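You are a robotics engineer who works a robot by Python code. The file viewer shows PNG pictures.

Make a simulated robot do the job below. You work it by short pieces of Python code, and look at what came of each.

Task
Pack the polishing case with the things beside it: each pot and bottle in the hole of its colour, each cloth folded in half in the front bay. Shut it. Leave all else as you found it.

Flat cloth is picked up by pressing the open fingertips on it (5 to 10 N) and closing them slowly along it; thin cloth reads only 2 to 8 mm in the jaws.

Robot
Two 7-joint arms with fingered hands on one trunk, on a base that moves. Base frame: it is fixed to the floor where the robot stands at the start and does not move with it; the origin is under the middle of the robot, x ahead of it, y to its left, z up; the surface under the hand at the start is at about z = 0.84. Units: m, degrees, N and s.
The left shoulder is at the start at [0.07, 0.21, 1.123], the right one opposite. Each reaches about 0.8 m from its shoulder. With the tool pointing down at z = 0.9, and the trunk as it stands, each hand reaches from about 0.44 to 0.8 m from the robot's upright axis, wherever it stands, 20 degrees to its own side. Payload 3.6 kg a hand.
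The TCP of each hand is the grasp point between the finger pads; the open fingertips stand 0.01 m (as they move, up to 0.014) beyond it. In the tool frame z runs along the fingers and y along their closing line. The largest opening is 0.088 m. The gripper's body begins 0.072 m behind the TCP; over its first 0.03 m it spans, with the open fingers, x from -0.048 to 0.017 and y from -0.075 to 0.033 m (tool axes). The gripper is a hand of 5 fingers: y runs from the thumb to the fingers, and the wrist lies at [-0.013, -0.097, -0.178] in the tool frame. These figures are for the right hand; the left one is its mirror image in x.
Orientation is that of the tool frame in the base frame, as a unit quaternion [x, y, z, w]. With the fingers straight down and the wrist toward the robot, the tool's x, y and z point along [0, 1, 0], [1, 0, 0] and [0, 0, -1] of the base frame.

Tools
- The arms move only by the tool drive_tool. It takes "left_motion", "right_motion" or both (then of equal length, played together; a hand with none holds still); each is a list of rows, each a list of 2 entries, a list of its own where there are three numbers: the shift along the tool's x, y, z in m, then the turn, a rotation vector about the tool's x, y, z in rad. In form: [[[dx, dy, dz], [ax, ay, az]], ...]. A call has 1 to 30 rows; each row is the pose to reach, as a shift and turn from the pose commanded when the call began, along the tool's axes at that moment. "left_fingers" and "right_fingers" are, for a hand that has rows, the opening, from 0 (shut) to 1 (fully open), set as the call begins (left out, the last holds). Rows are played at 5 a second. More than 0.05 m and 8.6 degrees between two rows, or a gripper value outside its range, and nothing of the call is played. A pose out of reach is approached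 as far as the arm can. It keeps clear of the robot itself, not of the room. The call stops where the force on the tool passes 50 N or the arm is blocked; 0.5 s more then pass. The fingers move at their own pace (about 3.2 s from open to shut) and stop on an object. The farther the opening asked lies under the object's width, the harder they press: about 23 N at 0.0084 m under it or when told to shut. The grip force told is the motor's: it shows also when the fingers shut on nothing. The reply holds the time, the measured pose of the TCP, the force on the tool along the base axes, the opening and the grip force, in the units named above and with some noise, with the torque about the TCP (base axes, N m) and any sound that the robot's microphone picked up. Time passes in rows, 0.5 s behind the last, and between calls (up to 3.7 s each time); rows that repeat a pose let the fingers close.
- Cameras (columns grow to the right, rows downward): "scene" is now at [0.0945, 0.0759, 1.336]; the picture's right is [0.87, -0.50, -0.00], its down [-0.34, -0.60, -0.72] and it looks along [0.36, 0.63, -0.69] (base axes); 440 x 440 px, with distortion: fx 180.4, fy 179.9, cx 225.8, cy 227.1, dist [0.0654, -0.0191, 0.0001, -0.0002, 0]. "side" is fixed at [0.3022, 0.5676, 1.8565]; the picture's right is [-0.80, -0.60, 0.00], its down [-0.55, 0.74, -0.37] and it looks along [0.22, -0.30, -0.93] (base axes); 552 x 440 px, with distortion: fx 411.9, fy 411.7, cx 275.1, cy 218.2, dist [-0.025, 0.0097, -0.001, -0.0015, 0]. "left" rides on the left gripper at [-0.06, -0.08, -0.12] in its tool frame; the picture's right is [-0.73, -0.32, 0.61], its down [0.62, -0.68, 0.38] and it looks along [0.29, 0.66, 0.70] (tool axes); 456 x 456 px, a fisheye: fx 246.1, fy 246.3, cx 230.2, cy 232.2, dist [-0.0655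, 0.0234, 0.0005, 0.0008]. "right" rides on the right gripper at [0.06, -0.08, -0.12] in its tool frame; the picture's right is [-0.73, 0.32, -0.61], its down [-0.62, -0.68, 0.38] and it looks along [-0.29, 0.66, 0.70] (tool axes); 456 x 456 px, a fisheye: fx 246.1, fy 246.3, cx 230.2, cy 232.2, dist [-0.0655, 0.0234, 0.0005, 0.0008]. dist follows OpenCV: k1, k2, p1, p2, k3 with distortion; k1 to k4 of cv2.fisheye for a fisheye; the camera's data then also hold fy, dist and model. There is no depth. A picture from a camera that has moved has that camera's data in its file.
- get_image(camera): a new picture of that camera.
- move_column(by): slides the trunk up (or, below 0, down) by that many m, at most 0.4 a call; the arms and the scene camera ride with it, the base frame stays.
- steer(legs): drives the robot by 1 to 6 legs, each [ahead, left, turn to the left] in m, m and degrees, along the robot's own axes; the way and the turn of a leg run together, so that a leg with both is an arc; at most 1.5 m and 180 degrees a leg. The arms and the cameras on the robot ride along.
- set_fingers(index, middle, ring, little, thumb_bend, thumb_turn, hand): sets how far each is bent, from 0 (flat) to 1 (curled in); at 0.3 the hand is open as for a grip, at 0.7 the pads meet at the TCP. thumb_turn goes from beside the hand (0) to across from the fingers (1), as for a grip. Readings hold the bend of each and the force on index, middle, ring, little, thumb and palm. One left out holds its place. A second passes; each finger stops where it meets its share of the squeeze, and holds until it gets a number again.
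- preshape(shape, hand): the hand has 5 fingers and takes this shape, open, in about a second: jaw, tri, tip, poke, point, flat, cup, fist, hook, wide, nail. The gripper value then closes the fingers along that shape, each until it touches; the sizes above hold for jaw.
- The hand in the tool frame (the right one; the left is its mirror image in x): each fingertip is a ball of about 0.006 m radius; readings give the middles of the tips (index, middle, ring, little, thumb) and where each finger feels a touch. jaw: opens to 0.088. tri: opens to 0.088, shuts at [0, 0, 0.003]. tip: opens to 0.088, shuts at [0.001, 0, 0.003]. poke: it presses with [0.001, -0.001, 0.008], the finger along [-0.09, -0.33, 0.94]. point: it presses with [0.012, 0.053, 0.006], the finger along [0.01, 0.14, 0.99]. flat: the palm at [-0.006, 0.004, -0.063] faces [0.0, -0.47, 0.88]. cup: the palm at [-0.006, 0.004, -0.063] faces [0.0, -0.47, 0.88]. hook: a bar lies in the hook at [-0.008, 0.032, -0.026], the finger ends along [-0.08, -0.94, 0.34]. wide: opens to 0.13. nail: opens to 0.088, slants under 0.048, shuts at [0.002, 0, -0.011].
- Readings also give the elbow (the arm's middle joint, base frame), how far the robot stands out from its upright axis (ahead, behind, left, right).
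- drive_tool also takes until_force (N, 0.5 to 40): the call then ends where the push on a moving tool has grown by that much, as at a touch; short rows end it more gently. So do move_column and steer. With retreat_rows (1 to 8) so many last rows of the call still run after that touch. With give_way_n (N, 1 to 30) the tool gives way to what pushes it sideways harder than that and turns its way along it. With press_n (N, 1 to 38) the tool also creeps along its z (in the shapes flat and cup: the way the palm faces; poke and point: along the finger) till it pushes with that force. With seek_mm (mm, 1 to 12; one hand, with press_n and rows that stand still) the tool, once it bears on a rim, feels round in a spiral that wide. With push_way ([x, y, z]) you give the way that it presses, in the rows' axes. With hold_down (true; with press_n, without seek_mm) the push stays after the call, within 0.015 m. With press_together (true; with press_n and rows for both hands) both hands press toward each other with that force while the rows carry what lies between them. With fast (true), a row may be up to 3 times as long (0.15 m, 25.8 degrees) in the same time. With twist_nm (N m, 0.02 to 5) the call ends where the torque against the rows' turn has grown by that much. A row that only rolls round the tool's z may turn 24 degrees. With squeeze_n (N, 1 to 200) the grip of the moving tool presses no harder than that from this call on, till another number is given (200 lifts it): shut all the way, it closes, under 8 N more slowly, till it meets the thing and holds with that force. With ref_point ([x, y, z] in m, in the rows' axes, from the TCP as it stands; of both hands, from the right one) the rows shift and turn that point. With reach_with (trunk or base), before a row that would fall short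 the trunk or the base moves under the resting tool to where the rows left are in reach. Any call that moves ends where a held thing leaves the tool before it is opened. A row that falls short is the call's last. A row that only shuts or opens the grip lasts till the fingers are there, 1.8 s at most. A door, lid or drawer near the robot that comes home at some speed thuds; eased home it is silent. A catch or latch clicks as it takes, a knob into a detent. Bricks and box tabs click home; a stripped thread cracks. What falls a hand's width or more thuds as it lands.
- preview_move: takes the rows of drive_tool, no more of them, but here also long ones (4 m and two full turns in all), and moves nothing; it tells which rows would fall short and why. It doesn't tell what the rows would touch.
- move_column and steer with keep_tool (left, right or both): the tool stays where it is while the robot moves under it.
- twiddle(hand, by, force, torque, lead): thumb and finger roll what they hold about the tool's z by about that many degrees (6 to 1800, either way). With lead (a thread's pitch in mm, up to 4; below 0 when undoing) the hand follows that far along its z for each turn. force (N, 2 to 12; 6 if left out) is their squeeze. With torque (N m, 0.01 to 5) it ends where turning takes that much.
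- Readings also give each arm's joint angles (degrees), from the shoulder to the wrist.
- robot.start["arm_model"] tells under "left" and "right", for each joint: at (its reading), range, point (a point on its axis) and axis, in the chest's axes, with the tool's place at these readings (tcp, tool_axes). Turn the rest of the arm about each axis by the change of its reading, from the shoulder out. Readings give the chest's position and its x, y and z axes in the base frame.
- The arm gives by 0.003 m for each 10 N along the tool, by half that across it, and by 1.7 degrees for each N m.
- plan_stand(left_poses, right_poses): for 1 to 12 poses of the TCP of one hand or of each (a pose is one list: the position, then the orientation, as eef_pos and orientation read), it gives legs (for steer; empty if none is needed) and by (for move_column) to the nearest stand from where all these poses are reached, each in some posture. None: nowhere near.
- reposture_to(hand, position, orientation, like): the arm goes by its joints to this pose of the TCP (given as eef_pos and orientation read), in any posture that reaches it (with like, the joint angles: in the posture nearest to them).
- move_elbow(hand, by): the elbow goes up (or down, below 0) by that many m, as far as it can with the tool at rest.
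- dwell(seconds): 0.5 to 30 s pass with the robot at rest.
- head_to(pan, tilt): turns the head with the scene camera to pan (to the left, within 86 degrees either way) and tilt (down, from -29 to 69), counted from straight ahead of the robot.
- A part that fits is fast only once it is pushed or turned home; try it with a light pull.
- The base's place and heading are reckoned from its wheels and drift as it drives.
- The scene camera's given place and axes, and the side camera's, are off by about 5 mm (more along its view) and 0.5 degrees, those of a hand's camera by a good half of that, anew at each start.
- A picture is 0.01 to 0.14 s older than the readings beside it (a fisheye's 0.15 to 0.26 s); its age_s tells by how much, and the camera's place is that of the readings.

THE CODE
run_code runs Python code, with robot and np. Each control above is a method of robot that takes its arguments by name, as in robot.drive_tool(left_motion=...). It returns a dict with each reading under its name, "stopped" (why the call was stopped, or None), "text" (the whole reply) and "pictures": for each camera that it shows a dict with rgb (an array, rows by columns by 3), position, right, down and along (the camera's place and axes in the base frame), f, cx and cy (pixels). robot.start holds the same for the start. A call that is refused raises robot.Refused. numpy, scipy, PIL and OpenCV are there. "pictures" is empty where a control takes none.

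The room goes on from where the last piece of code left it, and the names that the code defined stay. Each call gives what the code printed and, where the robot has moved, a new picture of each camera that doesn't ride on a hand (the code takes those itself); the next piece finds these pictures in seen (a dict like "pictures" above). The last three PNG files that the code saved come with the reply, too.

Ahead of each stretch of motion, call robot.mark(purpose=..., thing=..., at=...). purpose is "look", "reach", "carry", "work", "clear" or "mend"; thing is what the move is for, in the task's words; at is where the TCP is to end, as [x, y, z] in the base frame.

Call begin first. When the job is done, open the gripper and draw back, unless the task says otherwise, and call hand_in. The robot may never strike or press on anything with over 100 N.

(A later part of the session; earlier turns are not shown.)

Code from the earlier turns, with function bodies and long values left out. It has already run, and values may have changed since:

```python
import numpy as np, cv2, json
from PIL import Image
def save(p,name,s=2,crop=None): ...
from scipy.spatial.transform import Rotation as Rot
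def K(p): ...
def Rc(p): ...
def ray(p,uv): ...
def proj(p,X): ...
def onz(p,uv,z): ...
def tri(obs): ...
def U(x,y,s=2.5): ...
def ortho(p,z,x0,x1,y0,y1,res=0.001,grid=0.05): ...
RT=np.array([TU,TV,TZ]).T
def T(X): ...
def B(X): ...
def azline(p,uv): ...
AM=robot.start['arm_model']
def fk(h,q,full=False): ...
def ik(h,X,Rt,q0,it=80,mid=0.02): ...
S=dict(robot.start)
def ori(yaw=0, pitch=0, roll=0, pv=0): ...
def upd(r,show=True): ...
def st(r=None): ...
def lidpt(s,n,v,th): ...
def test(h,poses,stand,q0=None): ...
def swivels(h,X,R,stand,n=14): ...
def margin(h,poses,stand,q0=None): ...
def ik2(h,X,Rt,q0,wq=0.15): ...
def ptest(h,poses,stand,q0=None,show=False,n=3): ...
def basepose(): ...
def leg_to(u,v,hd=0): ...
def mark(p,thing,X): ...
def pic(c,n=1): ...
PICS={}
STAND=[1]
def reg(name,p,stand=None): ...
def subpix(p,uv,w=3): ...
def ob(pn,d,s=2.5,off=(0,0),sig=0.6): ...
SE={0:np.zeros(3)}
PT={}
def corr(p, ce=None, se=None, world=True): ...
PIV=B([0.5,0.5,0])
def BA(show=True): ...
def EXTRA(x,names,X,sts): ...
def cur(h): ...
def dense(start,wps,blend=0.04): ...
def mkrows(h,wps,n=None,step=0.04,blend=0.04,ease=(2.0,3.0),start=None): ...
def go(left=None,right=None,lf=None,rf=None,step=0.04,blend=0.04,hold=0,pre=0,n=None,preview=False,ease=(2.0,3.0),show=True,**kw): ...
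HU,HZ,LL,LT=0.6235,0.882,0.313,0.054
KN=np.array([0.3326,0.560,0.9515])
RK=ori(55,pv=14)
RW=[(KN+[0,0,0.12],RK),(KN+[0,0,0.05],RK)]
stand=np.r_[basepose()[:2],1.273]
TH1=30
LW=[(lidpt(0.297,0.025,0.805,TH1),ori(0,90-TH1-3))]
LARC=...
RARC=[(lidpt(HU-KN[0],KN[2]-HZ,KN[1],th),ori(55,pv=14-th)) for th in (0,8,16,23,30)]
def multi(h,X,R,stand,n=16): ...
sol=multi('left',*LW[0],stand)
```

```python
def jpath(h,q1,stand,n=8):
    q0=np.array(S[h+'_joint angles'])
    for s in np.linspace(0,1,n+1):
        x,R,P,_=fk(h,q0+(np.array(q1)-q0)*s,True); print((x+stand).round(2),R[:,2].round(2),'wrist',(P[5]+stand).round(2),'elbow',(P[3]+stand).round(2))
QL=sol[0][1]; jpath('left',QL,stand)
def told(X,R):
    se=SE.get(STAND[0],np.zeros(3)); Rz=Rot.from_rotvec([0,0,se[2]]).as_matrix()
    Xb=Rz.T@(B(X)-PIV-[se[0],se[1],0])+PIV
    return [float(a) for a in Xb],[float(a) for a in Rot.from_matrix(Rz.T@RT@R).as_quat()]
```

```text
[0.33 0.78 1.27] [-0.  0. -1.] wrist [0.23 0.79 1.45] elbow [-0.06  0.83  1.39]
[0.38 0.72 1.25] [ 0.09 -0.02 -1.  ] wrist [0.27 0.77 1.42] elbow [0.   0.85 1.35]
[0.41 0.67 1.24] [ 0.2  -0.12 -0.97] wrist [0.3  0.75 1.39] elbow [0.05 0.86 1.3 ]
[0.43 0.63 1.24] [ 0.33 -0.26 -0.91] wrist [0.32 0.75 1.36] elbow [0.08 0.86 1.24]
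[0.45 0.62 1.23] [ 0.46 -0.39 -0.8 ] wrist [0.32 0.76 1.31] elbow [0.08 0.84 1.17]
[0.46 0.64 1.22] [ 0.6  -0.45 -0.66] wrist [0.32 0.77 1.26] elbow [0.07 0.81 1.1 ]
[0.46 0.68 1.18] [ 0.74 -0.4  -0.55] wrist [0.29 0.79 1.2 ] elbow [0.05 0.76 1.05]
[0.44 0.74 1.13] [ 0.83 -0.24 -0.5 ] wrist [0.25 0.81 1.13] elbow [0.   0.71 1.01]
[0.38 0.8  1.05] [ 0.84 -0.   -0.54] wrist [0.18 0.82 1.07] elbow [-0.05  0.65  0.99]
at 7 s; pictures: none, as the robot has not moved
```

```python
mark('reach','edge of the polishing case lid',LW[0][0])
p_,o_=told(*LW[0]); upd(robot.reposture_to(hand='left',position=p_,orientation=o_,like=[float(a) for a in QL]))
mark('reach','knob of the polishing case lid',KN)
go(right=RW,rf=0.55)
print(S['right_fingertips'])
def tool2w(h,pts):
    X,R=cur(h); return np.array(pts)@R.T+X
def snap(c,name=None,n=2):
    p=pic(c,n); p['stand']=STAND[0]
    if name: PICS[name]=p
    return p
def pw(p,X): return proj(corr(p),B(X))
def draw(p,pts=(),lines=(),s=2.5,crop=None,name='a.png',gain=1):
    im=np.asarray(p['rgb']); o=np.array([0,0])
    if gain!=1: im=np.clip(255*(im/255.)**(1/gain),0,255).astype(np.uint8)
    if crop: im=im[crop[1]:crop[3],crop[0]:crop[2]]; o=np.array(crop[:2])
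    im=cv2.resize(im,None,fx=s,fy=s,interpolation=cv2.INTER_CUBIC)
    f=lambda X:((pw(p,X).reshape(-1,2)-o+.5)*s-.5)
    for X in pts:
        a=f(X)[0]; cv2.drawMarker(im,(int(round(a[0])),int(round(a[1]))),(0,255,255),cv2.MARKER_CROSS,9,1)
    for L in lines: cv2.polylines(im,[np.round(f(L)*16).astype(np.int32)],False,(0,255,0),1,cv2.LINE_AA,4)
    if name: Image.fromarray(im).save(name)
    return im
def circ(c,r,z=None):
    t=np.linspace(0,2*np.pi,49); return np.c_[c[0]+r*np.cos(t),c[1]+r*np.sin(t),np.full(49,c[2] if z is None else z)]
pr=snap('right','right2'); pl=snap('left','left2')
draw(pr,tool2w('right',S['right_fingertips']),[circ(T(PT['knob']),0.012)],name='a.png'); draw(pl,[T(PT[k]) for k in('knob','cFL','cBL','cBR')],name='b.png')
```

```text
t 10.7 stopped: None
  left [0.3787 0.8044 1.0522] z [ 0.84 -0.   -0.54] y [0.54 0.   0.84] F [ 0.3 -0.5  2.4] w 0.0879 g 0.0 q [-51  48  32 118  62  14  -7]
  right [0.5239 0.3635 1.3712] z [-0. -0. -1.] y [ 1.  0. -0.] F [ 0.   0.  -0.1] w 0.0876 g 0.1 q [ 144    4 -125   68  -59   68 -128]
t 14.9 stopped: None
  left [0.3789 0.805  1.0522] z [ 0.84 -0.   -0.54] y [0.54 0.   0.84] F [ 0.4 -0.3  2.4] w 0.0879 g 0.0 q [-51  48  32 118  63  14  -7]
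  right [0.3313 0.5592 1.003 ] z [ 0.24  0.   -0.97] y [0.56 0.82 0.14] F [ 0.6  0.4 -0.2] w 0.0483 g 0.0 q [  83   -5 -104  105 -148   68 -112]
  >> right joints allow a turn about the tool's z of: [30.0, -40.0]
[[0.0046, 0.0304, 0.0037], [-0.009, 0.0301, 0.0025], [-0.0227, 0.0304, -0.0002], [-0.036, 0.0321, -0.0098], [-0.0001, -0.0291, 0.0029]]
at 15 s; pictures: scene, side, a.png, b.png
```

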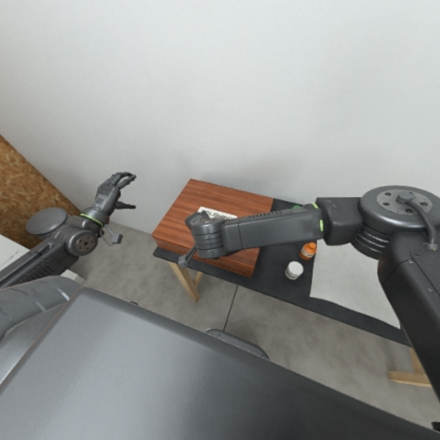

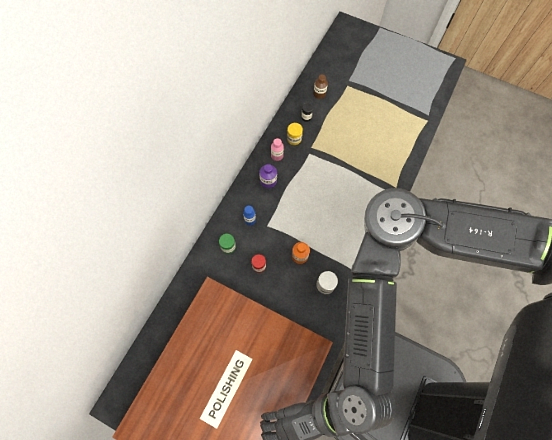

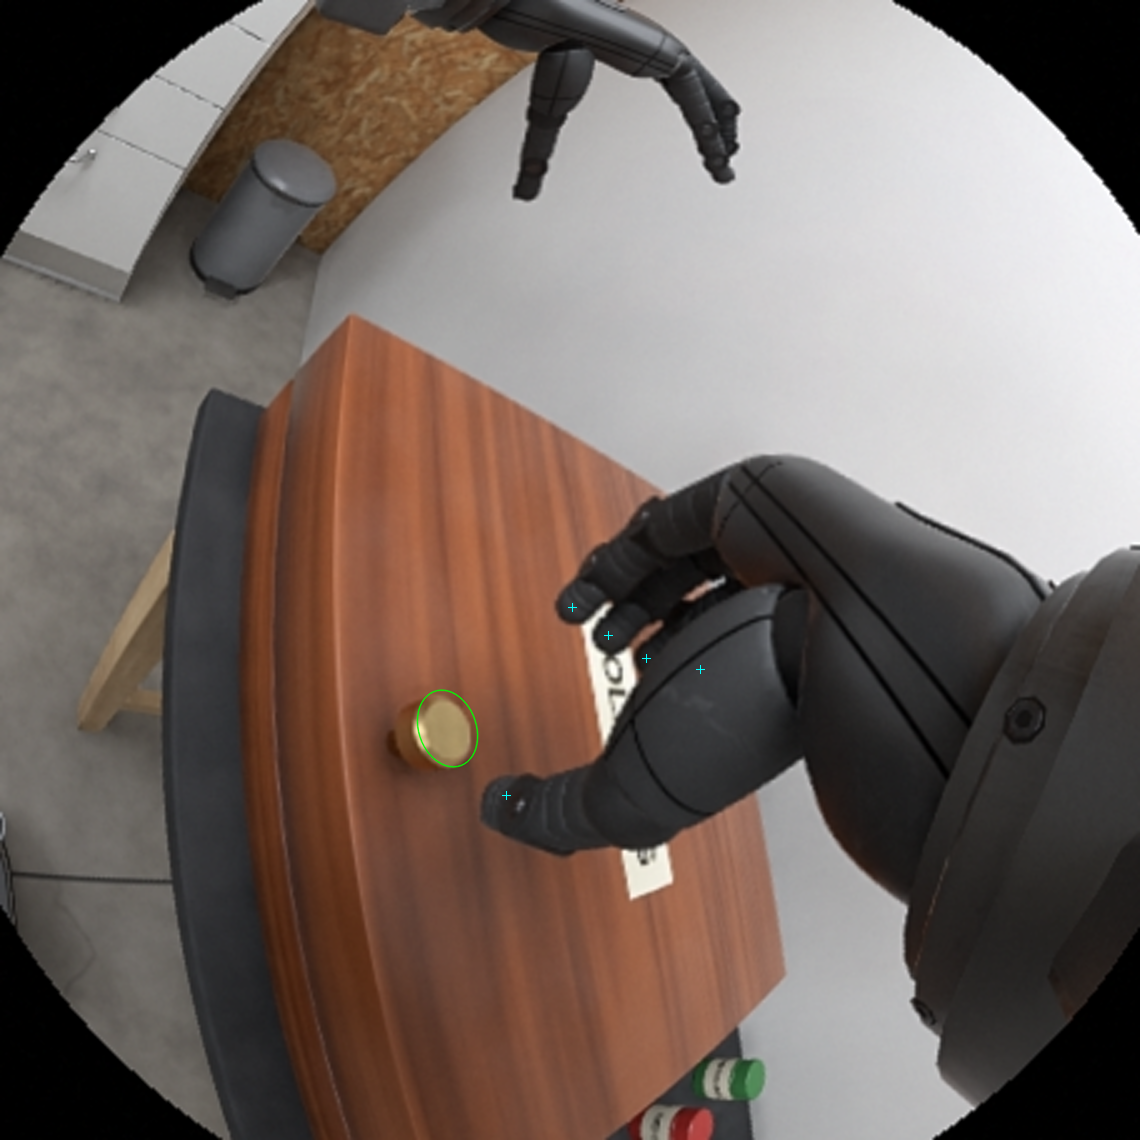

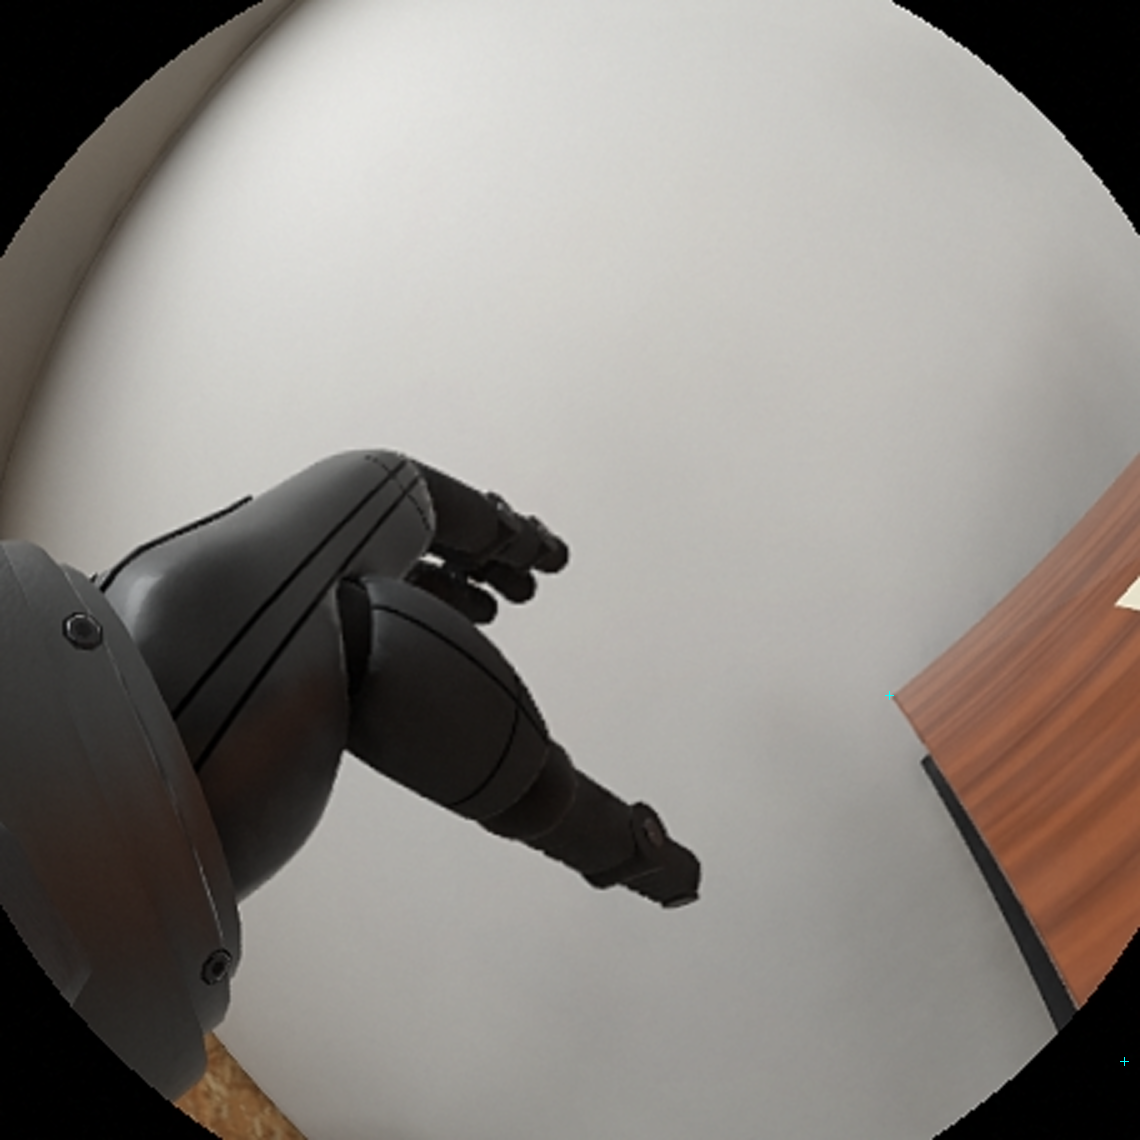

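```python
k=T(PT['knob'])
draw(pr,[],[],s=14,crop=(140,260,210,320),name='a.png',gain=1.5)
draw(pr,[],[circ(k,0.012,z) for z in(0.959,0.949)]+[circ(k,0.006,0.936)],s=14,crop=(140,260,210,320),name='b.png',gain=1.5)
def onu(p,uv,u):
    c=corr(p); d=T(ray(c,uv)); o=T(c['position']); return o+d*(u-o[0])/d[0]
def wz(p,uv,z): return T(onz(corr(p),uv,z))
for uv in [(351,316),(293,381),(264,409),(275,640),(242,640),(333,640),(320,1050)]: print(uv,onu(pr,U(*uv),0.309),wz(pr,U(*uv),0.936))
draw(pr,[],[],s=7,crop=(60,110,170,260),name='c.png',gain=1.5)
```

```text
(351, 316) [0.309  0.744  0.9339] [0.3077 0.7412 0.936 ]
(293, 381) [0.309  0.7426 0.8816] [0.2843 0.6887 0.936 ]
(264, 409) [0.309  0.7485 0.8469] [0.274  0.6703 0.936 ]
(275, 640) [0.309  0.606  0.8854] [0.2856 0.5874 0.936 ]
(242, 640) [0.309  0.6169 0.8475] [0.2742 0.5855 0.936 ]
(333, 640) [0.309  0.5923 0.9326] [0.307 0.591 0.936]
(320, 1050) [0.309  0.4417 0.8805] [0.2839 0.4636 0.936 ]
at 15 s; pictures: a.png, b.png, c.png
```

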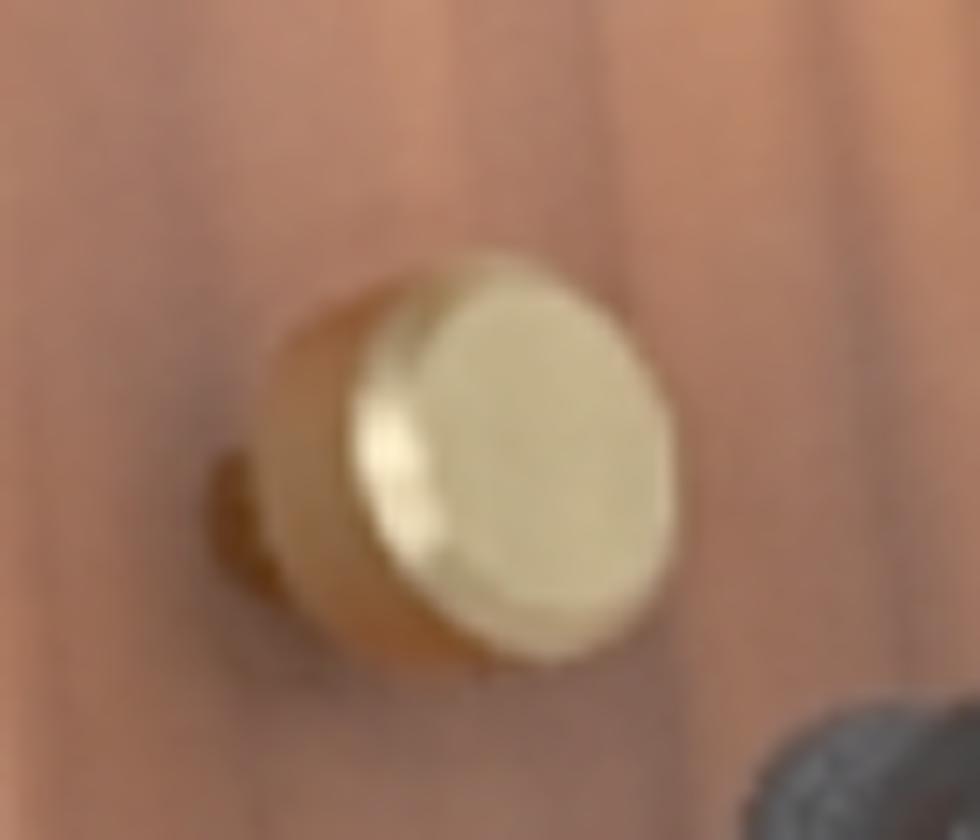

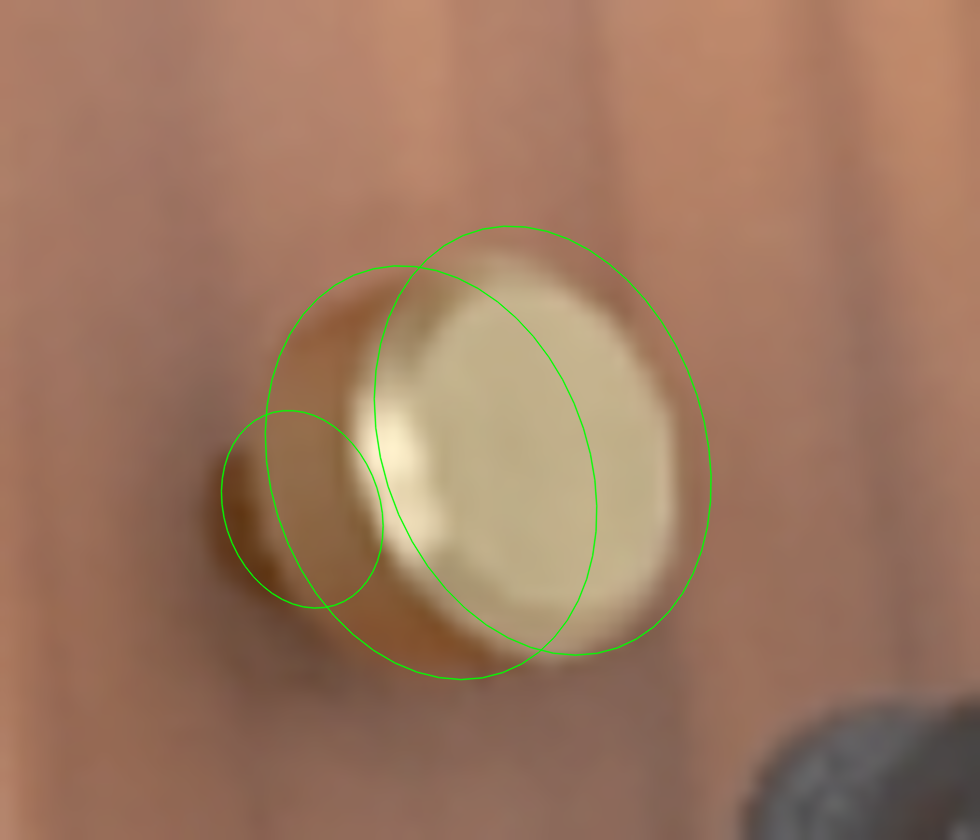

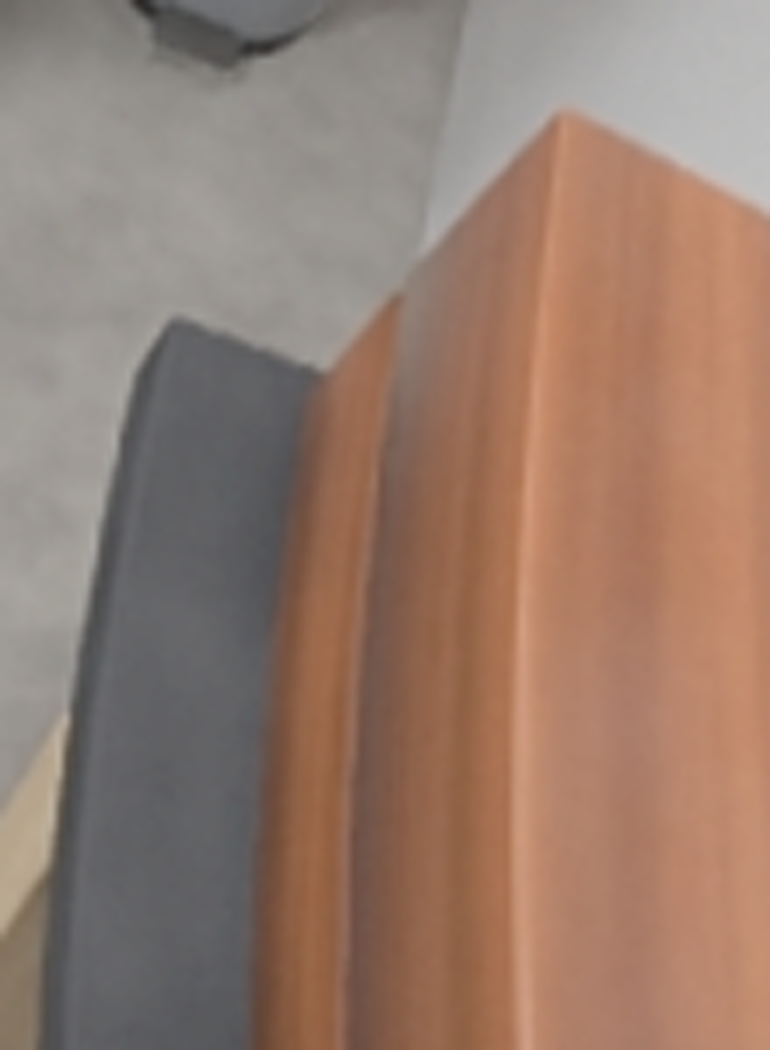

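```python
kc=np.array([0.332,0.5595,0.950]); KN=kc-RK@np.array([-0.002,0.0005,0.003])
go(right=[(KN,RK)],step=0.02,show=False)
def still(h,n): return {h+'_motion':[[[0,0,0],[0,0,0]]]*n}
def grip(h,w,n=1,show=True,**kw): return upd(robot.drive_tool(**still(h,n),**{h+'_fingers':float(w)},**kw),show)
grip('right',0,squeeze_n=20)
print(S['right_fingertips'],S['right_finger forces'])
def lidrot(X,R,dth):
    Q=Rot.from_euler('y',dth,degrees=True).as_matrix(); H=np.array([HU,0,HZ]); return Q@(X-H)+H,Q@R
KG=cur('right')
if S['right_gripper_width']>0.008:
    mark('work','lid of the polishing case',lidrot(*KG,30)[0])
    go(right=[lidrot(*KG,3)],n=4,until_force=12)
    print(S['right_fingertips'],S['right_finger forces'])
pr=snap('right'); draw(pr,name='a.png',s=2)
```

```text
t 18.5 stopped: None
  left [0.3785 0.8051 1.0523] z [ 0.84 -0.   -0.54] y [0.54 0.   0.84] F [-0.  -0.3  2.8] w 0.0879 g 0.2 q [-51  48  32 118  63  14  -7]
  right [0.3289 0.5605 0.9518] z [ 0.24  0.   -0.97] y [0.55 0.82 0.14] F [-2.   1.5  0. ] w 0.0117 g 19.9 q [  66   -3 -101  101 -159   69 -121]
  >> right joints allow a turn about the tool's z of: [20.0, -40.0]
[[0.0067, 0.0121, 0.0037], [-0.0105, 0.0143, 0.0037], [-0.0229, 0.0058, -0.0004], [-0.0364, 0.0082, -0.0098], [-0.0007, -0.0131, 0.0022]] [12.7, 6.9, 0.1, 0.0, 16.0, 0.0]
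t 19.8 stopped: None
  left [0.3788 0.8053 1.0521] z [ 0.84 -0.   -0.54] y [0.54 0.   0.84] F [-0.  -0.2  2.3] w 0.0879 g 0.1 q [-51  48  32 118  63  13  -7]
  right [0.3325 0.561  0.9663] z [ 0.19  0.   -0.98] y [0.56 0.82 0.11] F [-3.3  2.9 -2.7] w 0.0111 g 20.7 q [  65   -2  -95  101 -155   70 -127]
  >> right joints allow a turn about the tool's z of: [40.0, -40.0]
[[0.0049, 0.0134, 0.0037], [-0.0105, 0.0143, 0.0037], [-0.0229, 0.0058, -0.0004], [-0.0364, 0.0082, -0.0098], [-0.0007, -0.0131, 0.0022]] [14.1, 7.1, 0.0, 0.0, 16.8, 0.0]
at 20 s; pictures: scene, side, a.png
```

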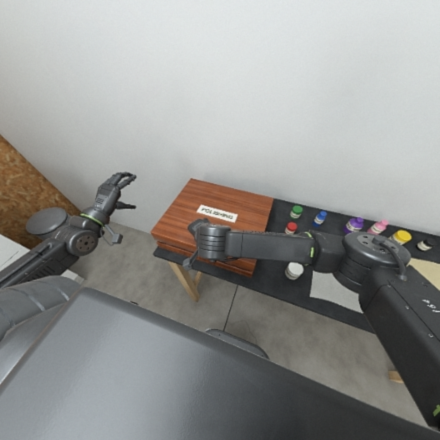

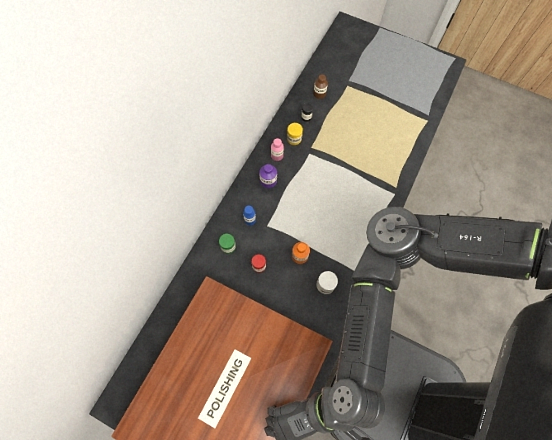

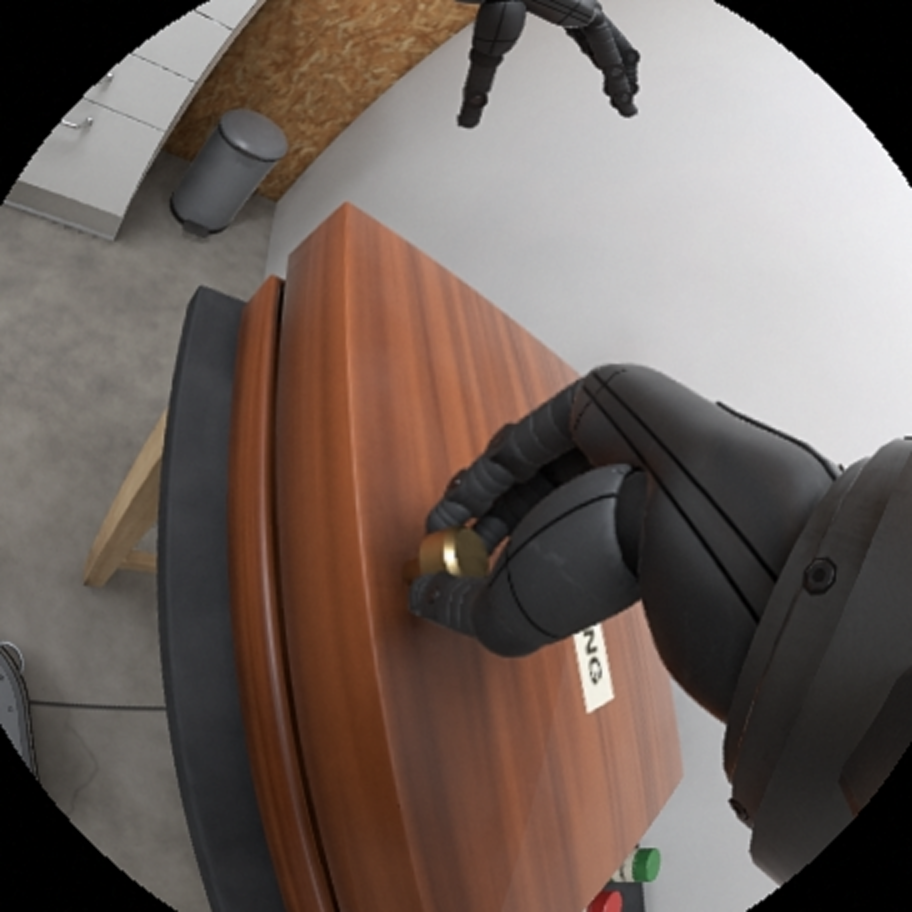

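```python
go(right=[lidrot(*KG,a) for a in (10,17,24,30)],step=0.018,give_way_n=8)
print(S['right_fingertips'],S['right_finger forces'])
pr=snap('right','right3'); pl=snap('left','left3')
def lidlines(th,v0=0.376,v1=0.743):
    L=[]
    for v in(v0,v1): L.append(np.array([lidpt(s,n,v,th) for s,n in[(0,0),(LL/2,0),(LL,0),(LL,LT),(LL/2,LT),(0,LT),(0,0)]]))
    for n in(0,LT): L.append(np.array([lidpt(LL,n,v,th) for v in np.linspace(v0,v1,15)]))
    return L
draw(pr,[],lidlines(30),name='a.png',s=2); draw(pl,[],lidlines(30),name='b.png',s=2)
```

```text
t 22.7 stopped: None
  left [0.3788 0.8055 1.052 ] z [ 0.84 -0.   -0.54] y [0.54 0.   0.84] F [-0.  -0.1  2.8] w 0.0879 g 0.0 q [-51  48  32 118  63  13  -7]
  right [0.4032 0.5611 1.0905] z [-0.27  0.   -0.96] y [ 0.55  0.82 -0.16] F [-2.6  4.  -2.5] w 0.0111 g 20.2 q [  77   -5  -74   77 -107   73 -152]
  >> right joints allow a turn about the tool's z of: [60.0, -10.0]
[[0.0049, 0.0134, 0.0037], [-0.0105, 0.0143, 0.0037], [-0.0229, 0.0058, -0.0004], [-0.0364, 0.0082, -0.0098], [-0.0007, -0.0131, 0.0022]] [14.6, 8.2, 0.0, 0.0, 15.4, 0.1]
at 23 s; pictures: scene, side, a.png, b.png
```

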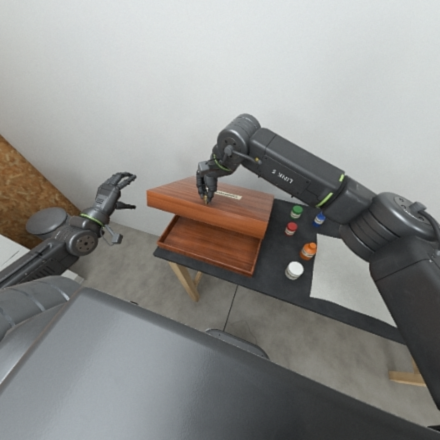

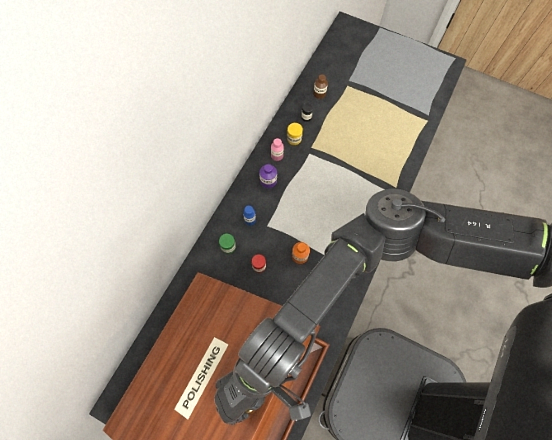

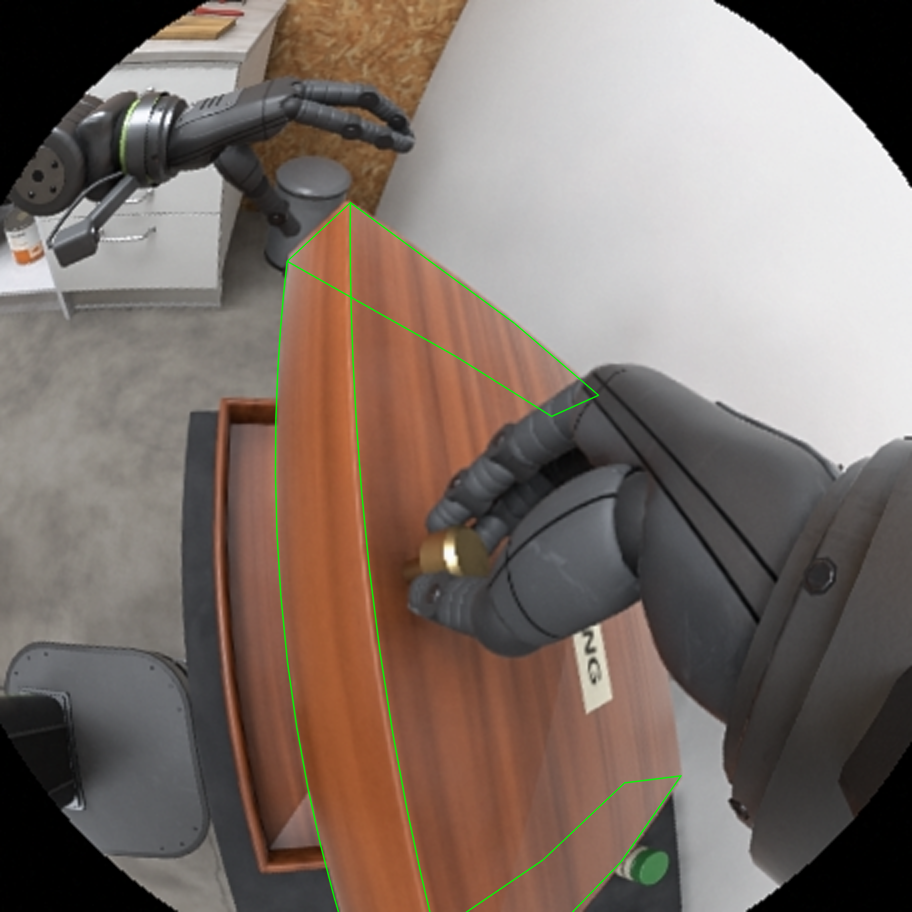

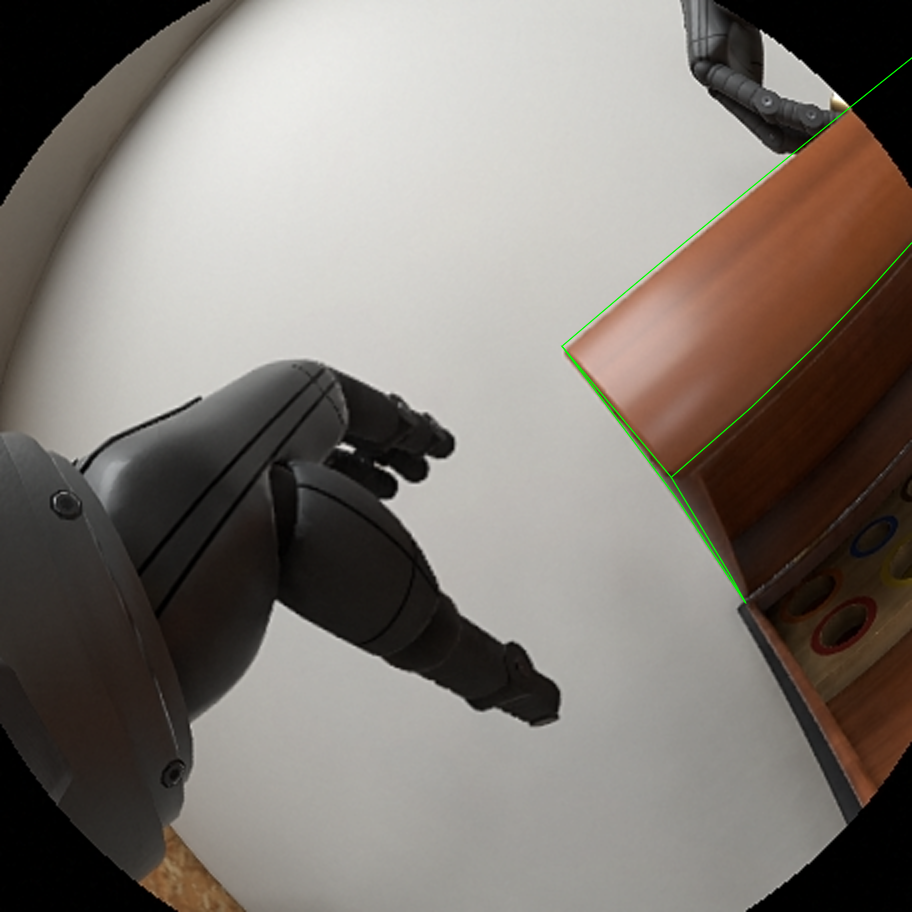

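```python
LARC=[(lidpt(s,n,0.705,th),ori(0,90-p)) for th,p,s,n in ((30,32,0.294,0.032),(40,41,0.294,0.032),(50,50,0.293,0.031),(62,59,0.292,0.030),(75,68,0.290,0.029),(86,75,0.289,0.028),(97,81,0.288,0.027))]
go(left=LARC,preview=True,n=25)
mark('reach','edge of the polishing case lid',LARC[0][0])
go(left=[(lidpt(0.295,0.027,0.74,30),ori(0,58)),LARC[0]],step=0.025,blend=0.02,show=False)
grip('left',0.72)
print(S['left_fingertips'],S['left_finger forces'])
pr=snap('right'); pl=snap('left')
draw(pr,name='a.png',s=2); draw(pl,name='b.png',s=2)
```

```text
25 rows: every row is in reach
left fingertips at the last pose, as now bent (base frame): [[0.619, 0.805, 1.169], [0.618, 0.819, 1.169], [0.615, 0.833, 1.172], [0.609, 0.845, 1.187], [0.522, 0.794, 1.155]]
t 26.4 stopped: None
  left [0.3846 0.7049 1.0572] z [ 0.85  0.   -0.53] y [ 0.53 -0.    0.85] F [ 0.3 -0.2  2.2] w 0.0633 g 0.0 q [-32  20  25 132  52 -11 -21]
  right [0.4032 0.5611 1.091 ] z [-0.27  0.   -0.96] y [ 0.55  0.82 -0.16] F [-2.1  3.5 -1.1] w 0.0111 g 20.1 q [  77   -5  -74   77 -108   73 -152]
  >> left joints allow a turn about the tool's z of: [50.0, -20.0]
[[-0.0047, 0.037, 0.0041], [0.0092, 0.0388, 0.0021], [0.0222, 0.0384, 0.0], [0.0363, 0.0388, -0.0119], [0.0, -0.0392, 0.0018]] [0.0, 0.0, 0.0, 0.1, 0.3, 0.0]
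at 26 s; pictures: scene, side, a.png, b.png
```

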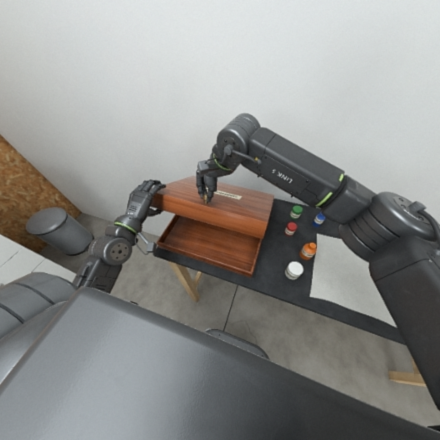

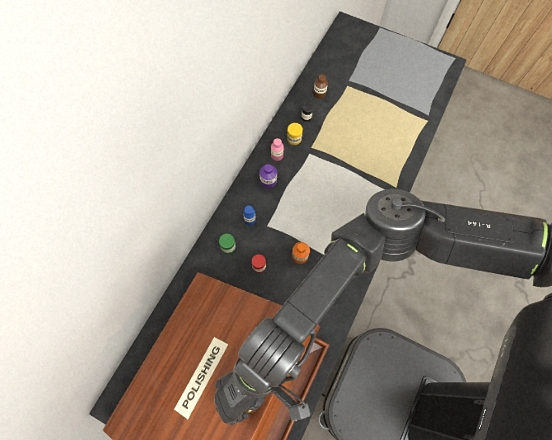

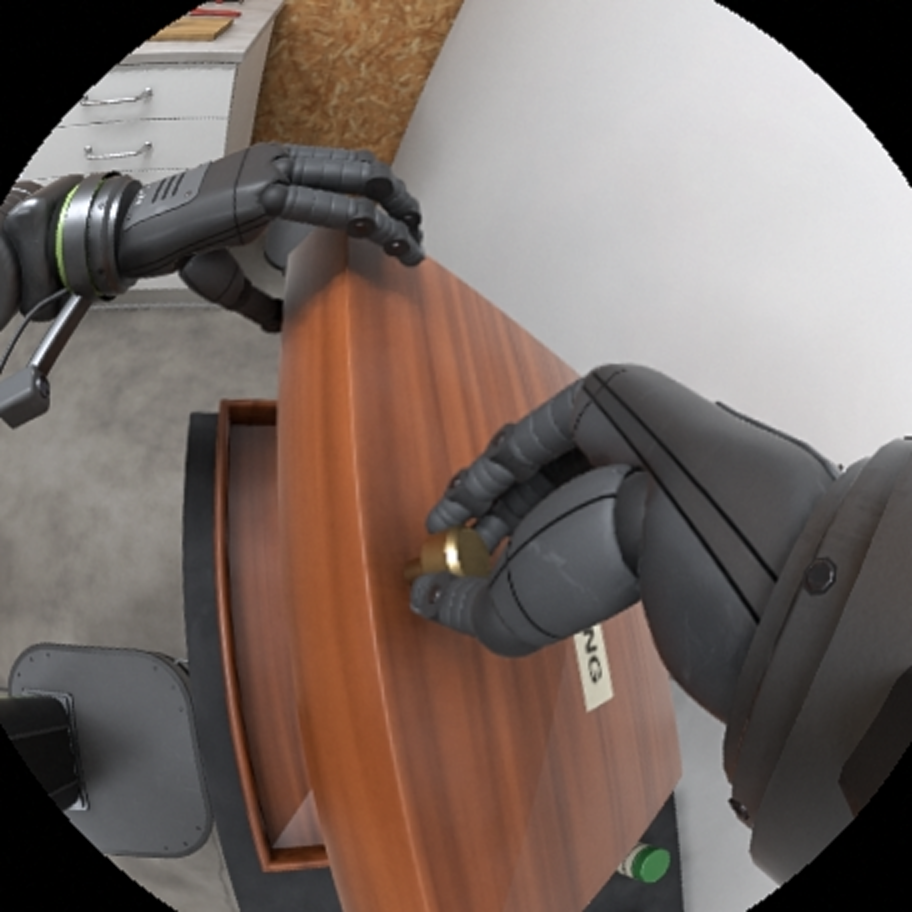

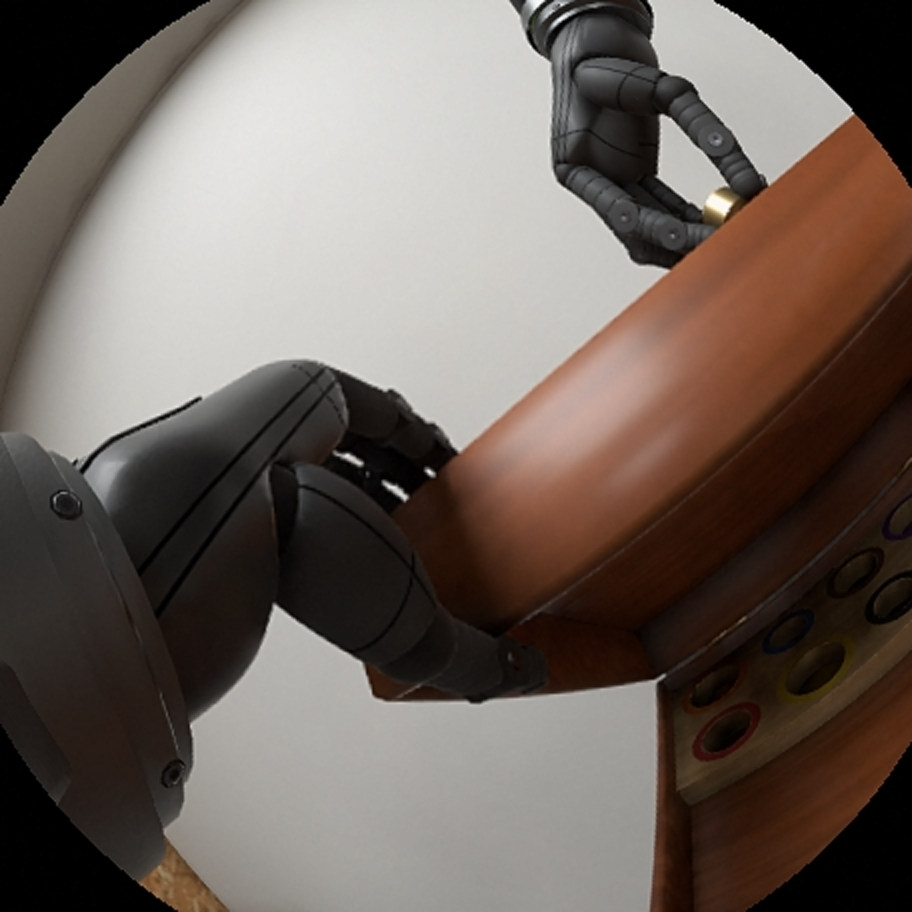

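```python
X,R=cur('right'); RP=(np.array([0.44,0.17,1.10]),ori(10))
mark('clear','knob of the polishing case lid',RP[0])
grip('right',0.5,show=False)
print(S['left_finger forces'],T(S['left_wrist_force']))
go(right=[(X-R[:,2]*0.055,R),RP],rf=0.8,blend=0.025)
print(S['left_finger forces'])
mark('work','lid of the polishing case',LARC[5][0])
go(left=LARC[1:6],step=0.022)
print(S['left_fingertips'],S['left_finger forces'])
pl=snap('left'); ps=snap('side')
draw(pl,[],lidlines(86),name='a.png',s=2); draw(ps,[],lidlines(86),name='b.png',s=2)
```

```text
[0.0, 0.1, 0.1, 0.0, 2.8, 0.0] [-1.3671  0.3178  0.4   ]
t 32.9 stopped: None
  left [0.3845 0.7034 1.0573] z [ 0.85  0.   -0.53] y [ 0.53 -0.    0.85] F [-1.   0.5  0.9] w 0.0639 g 0.0 q [-32  21  25 131  52 -10 -21]
  right [0.4413 0.1684 1.0991] z [ 0.  0. -1.] y [0.98 0.17 0.  ] F [-0.3 -0.4 -0.3] w 0.0717 g 0.0 q [  92   62  -91  127 -121   70 -119]
  >> right joints allow a turn about the tool's z of: [100.0, -30.0]
[0.1, 0.0, 0.1, 0.0, 2.6, 0.1]
t 37.2 stopped: None
  left [0.632  0.7063 1.1721] z [ 0.26 -0.   -0.97] y [ 0.97 -0.    0.26] F [ 1.  -0.2  2.5] w 0.0648 g 0.0 q [ 59  43 -26  81  44 -72  13]
  right [0.4416 0.1681 1.0984] z [ 0.  0. -1.] y [0.98 0.17 0.  ] F [ 0.4 -0.4  0.3] w 0.0717 g 0.0 q [  92   62  -91  127 -121   70 -118]
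  >> left joints allow a turn about the tool's z of: [60.0, -100.0]
[[-0.0047, 0.037, 0.0041], [0.0092, 0.0388, 0.0021], [0.0222, 0.0384, 0.0], [0.0352, 0.0401, -0.0127], [-0.0007, -0.0396, 0.0027]] [0.0, 0.0, 0.0, 1.8, 0.0, 0.0]
at 37 s; pictures: scene, side, a.png, b.png
```

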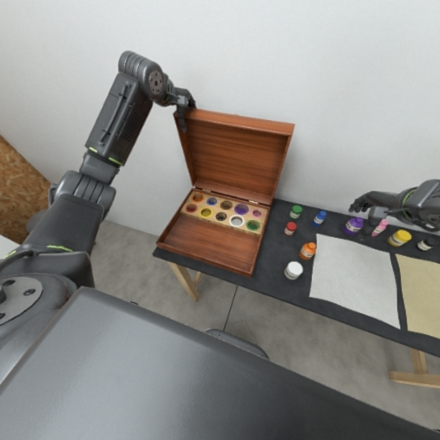

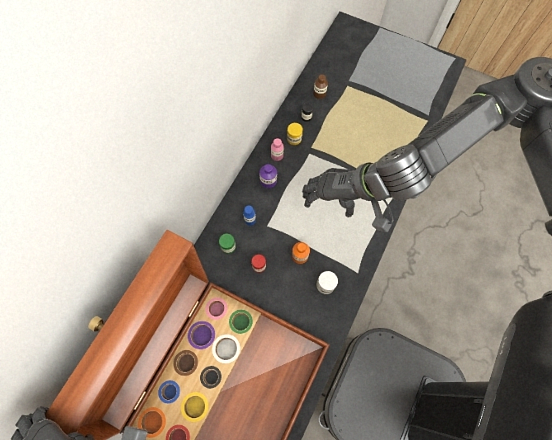

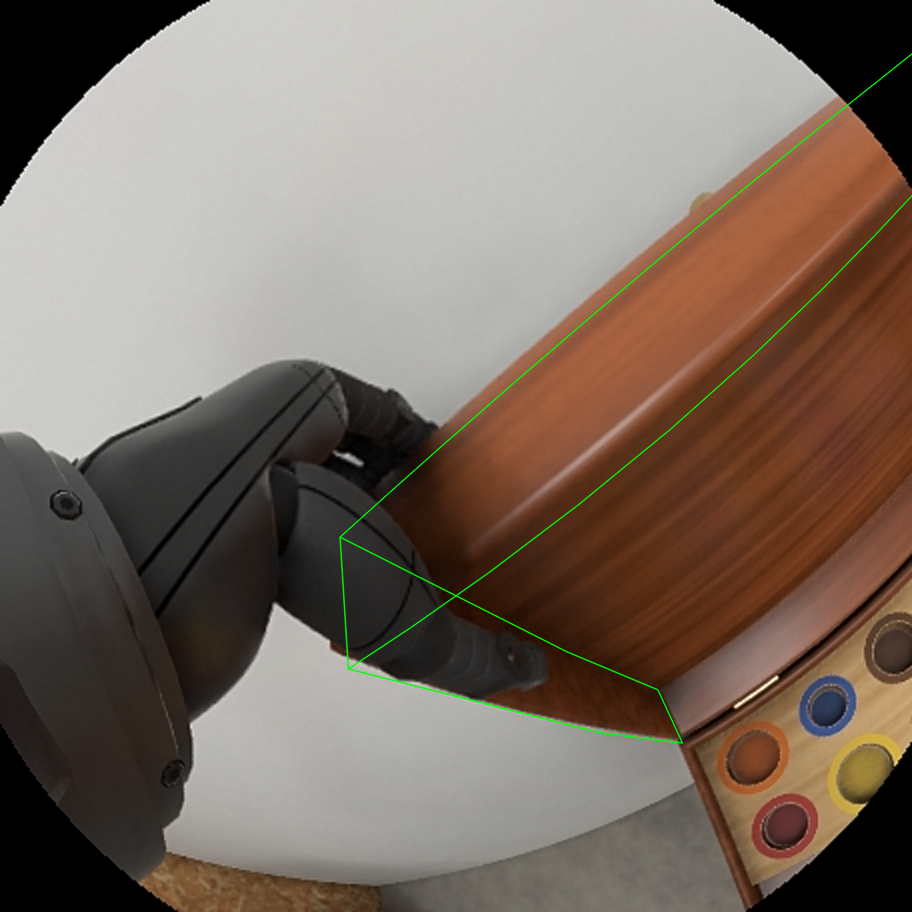

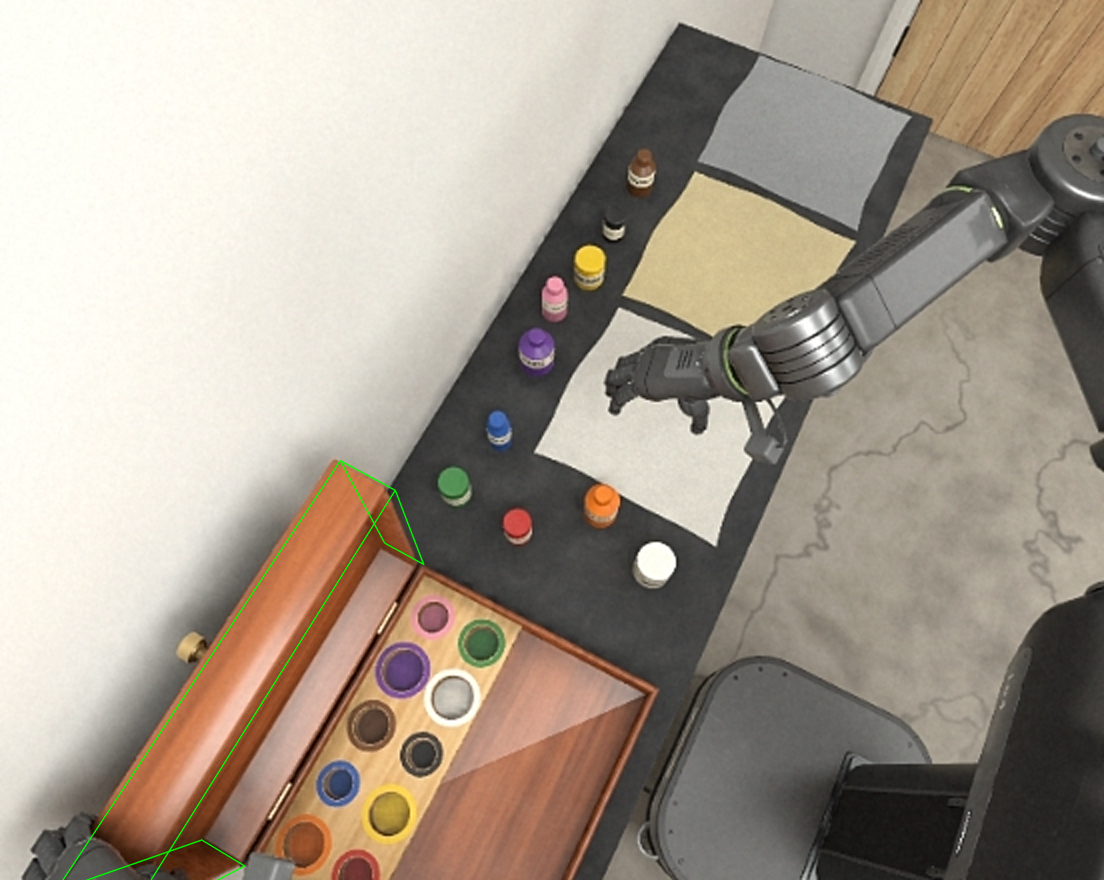

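```python
W=[(lidpt(0.289,0.028,0.705,th),ori(0,90-p)) for th,p in ((91,78),(96,81))]
mark('work','lid of the polishing case',W[-1][0])
go(left=W,n=10,until_force=3.5,ease=(1,1))
print(S['left_fingertips'],S['left_finger forces'])
pl=snap('left'); ps=snap('side')
draw(pl,[],lidlines(96),name='a.png',s=2); draw(ps,[],lidlines(96),name='b.png',s=2)
```

```text
t 40.0 stopped: stopped in row 10 (left hand): the force on the tool changed by as much as was asked; the commanded pose now lies on the row's line, as far along as the tool got
  left [0.6761 0.7052 1.1673] z [ 0.17 -0.   -0.99] y [ 0.99 -0.    0.17] F [-0.8 -0.1  0.8] w 0.0648 g 0.0 q [ 70  34 -30  60  43 -72   5]
  right [0.4414 0.168  1.0984] z [ 0.  0. -1.] y [0.98 0.17 0.  ] F [ 0.6 -0.2  0.2] w 0.0717 g 0.0 q [  92   62  -91  127 -121   70 -118]
  >> left joints allow a turn about the tool's z of: [40.0, -80.0] | stopped in row 10 (left hand): the force on the tool changed by as much as was asked; the commanded pose now lies on the row's line, as far along as the tool got
[[-0.0047, 0.037, 0.0041], [0.0091, 0.0371, 0.0031], [0.0222, 0.0384, 0.0], [0.0367, 0.0404, -0.0111], [-0.0007, -0.0396, 0.0027]] [0.1, 1.1, 0.0, 0.1, 0.0, 0.1]
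at 40 s; pictures: scene, side, a.png, b.png
```

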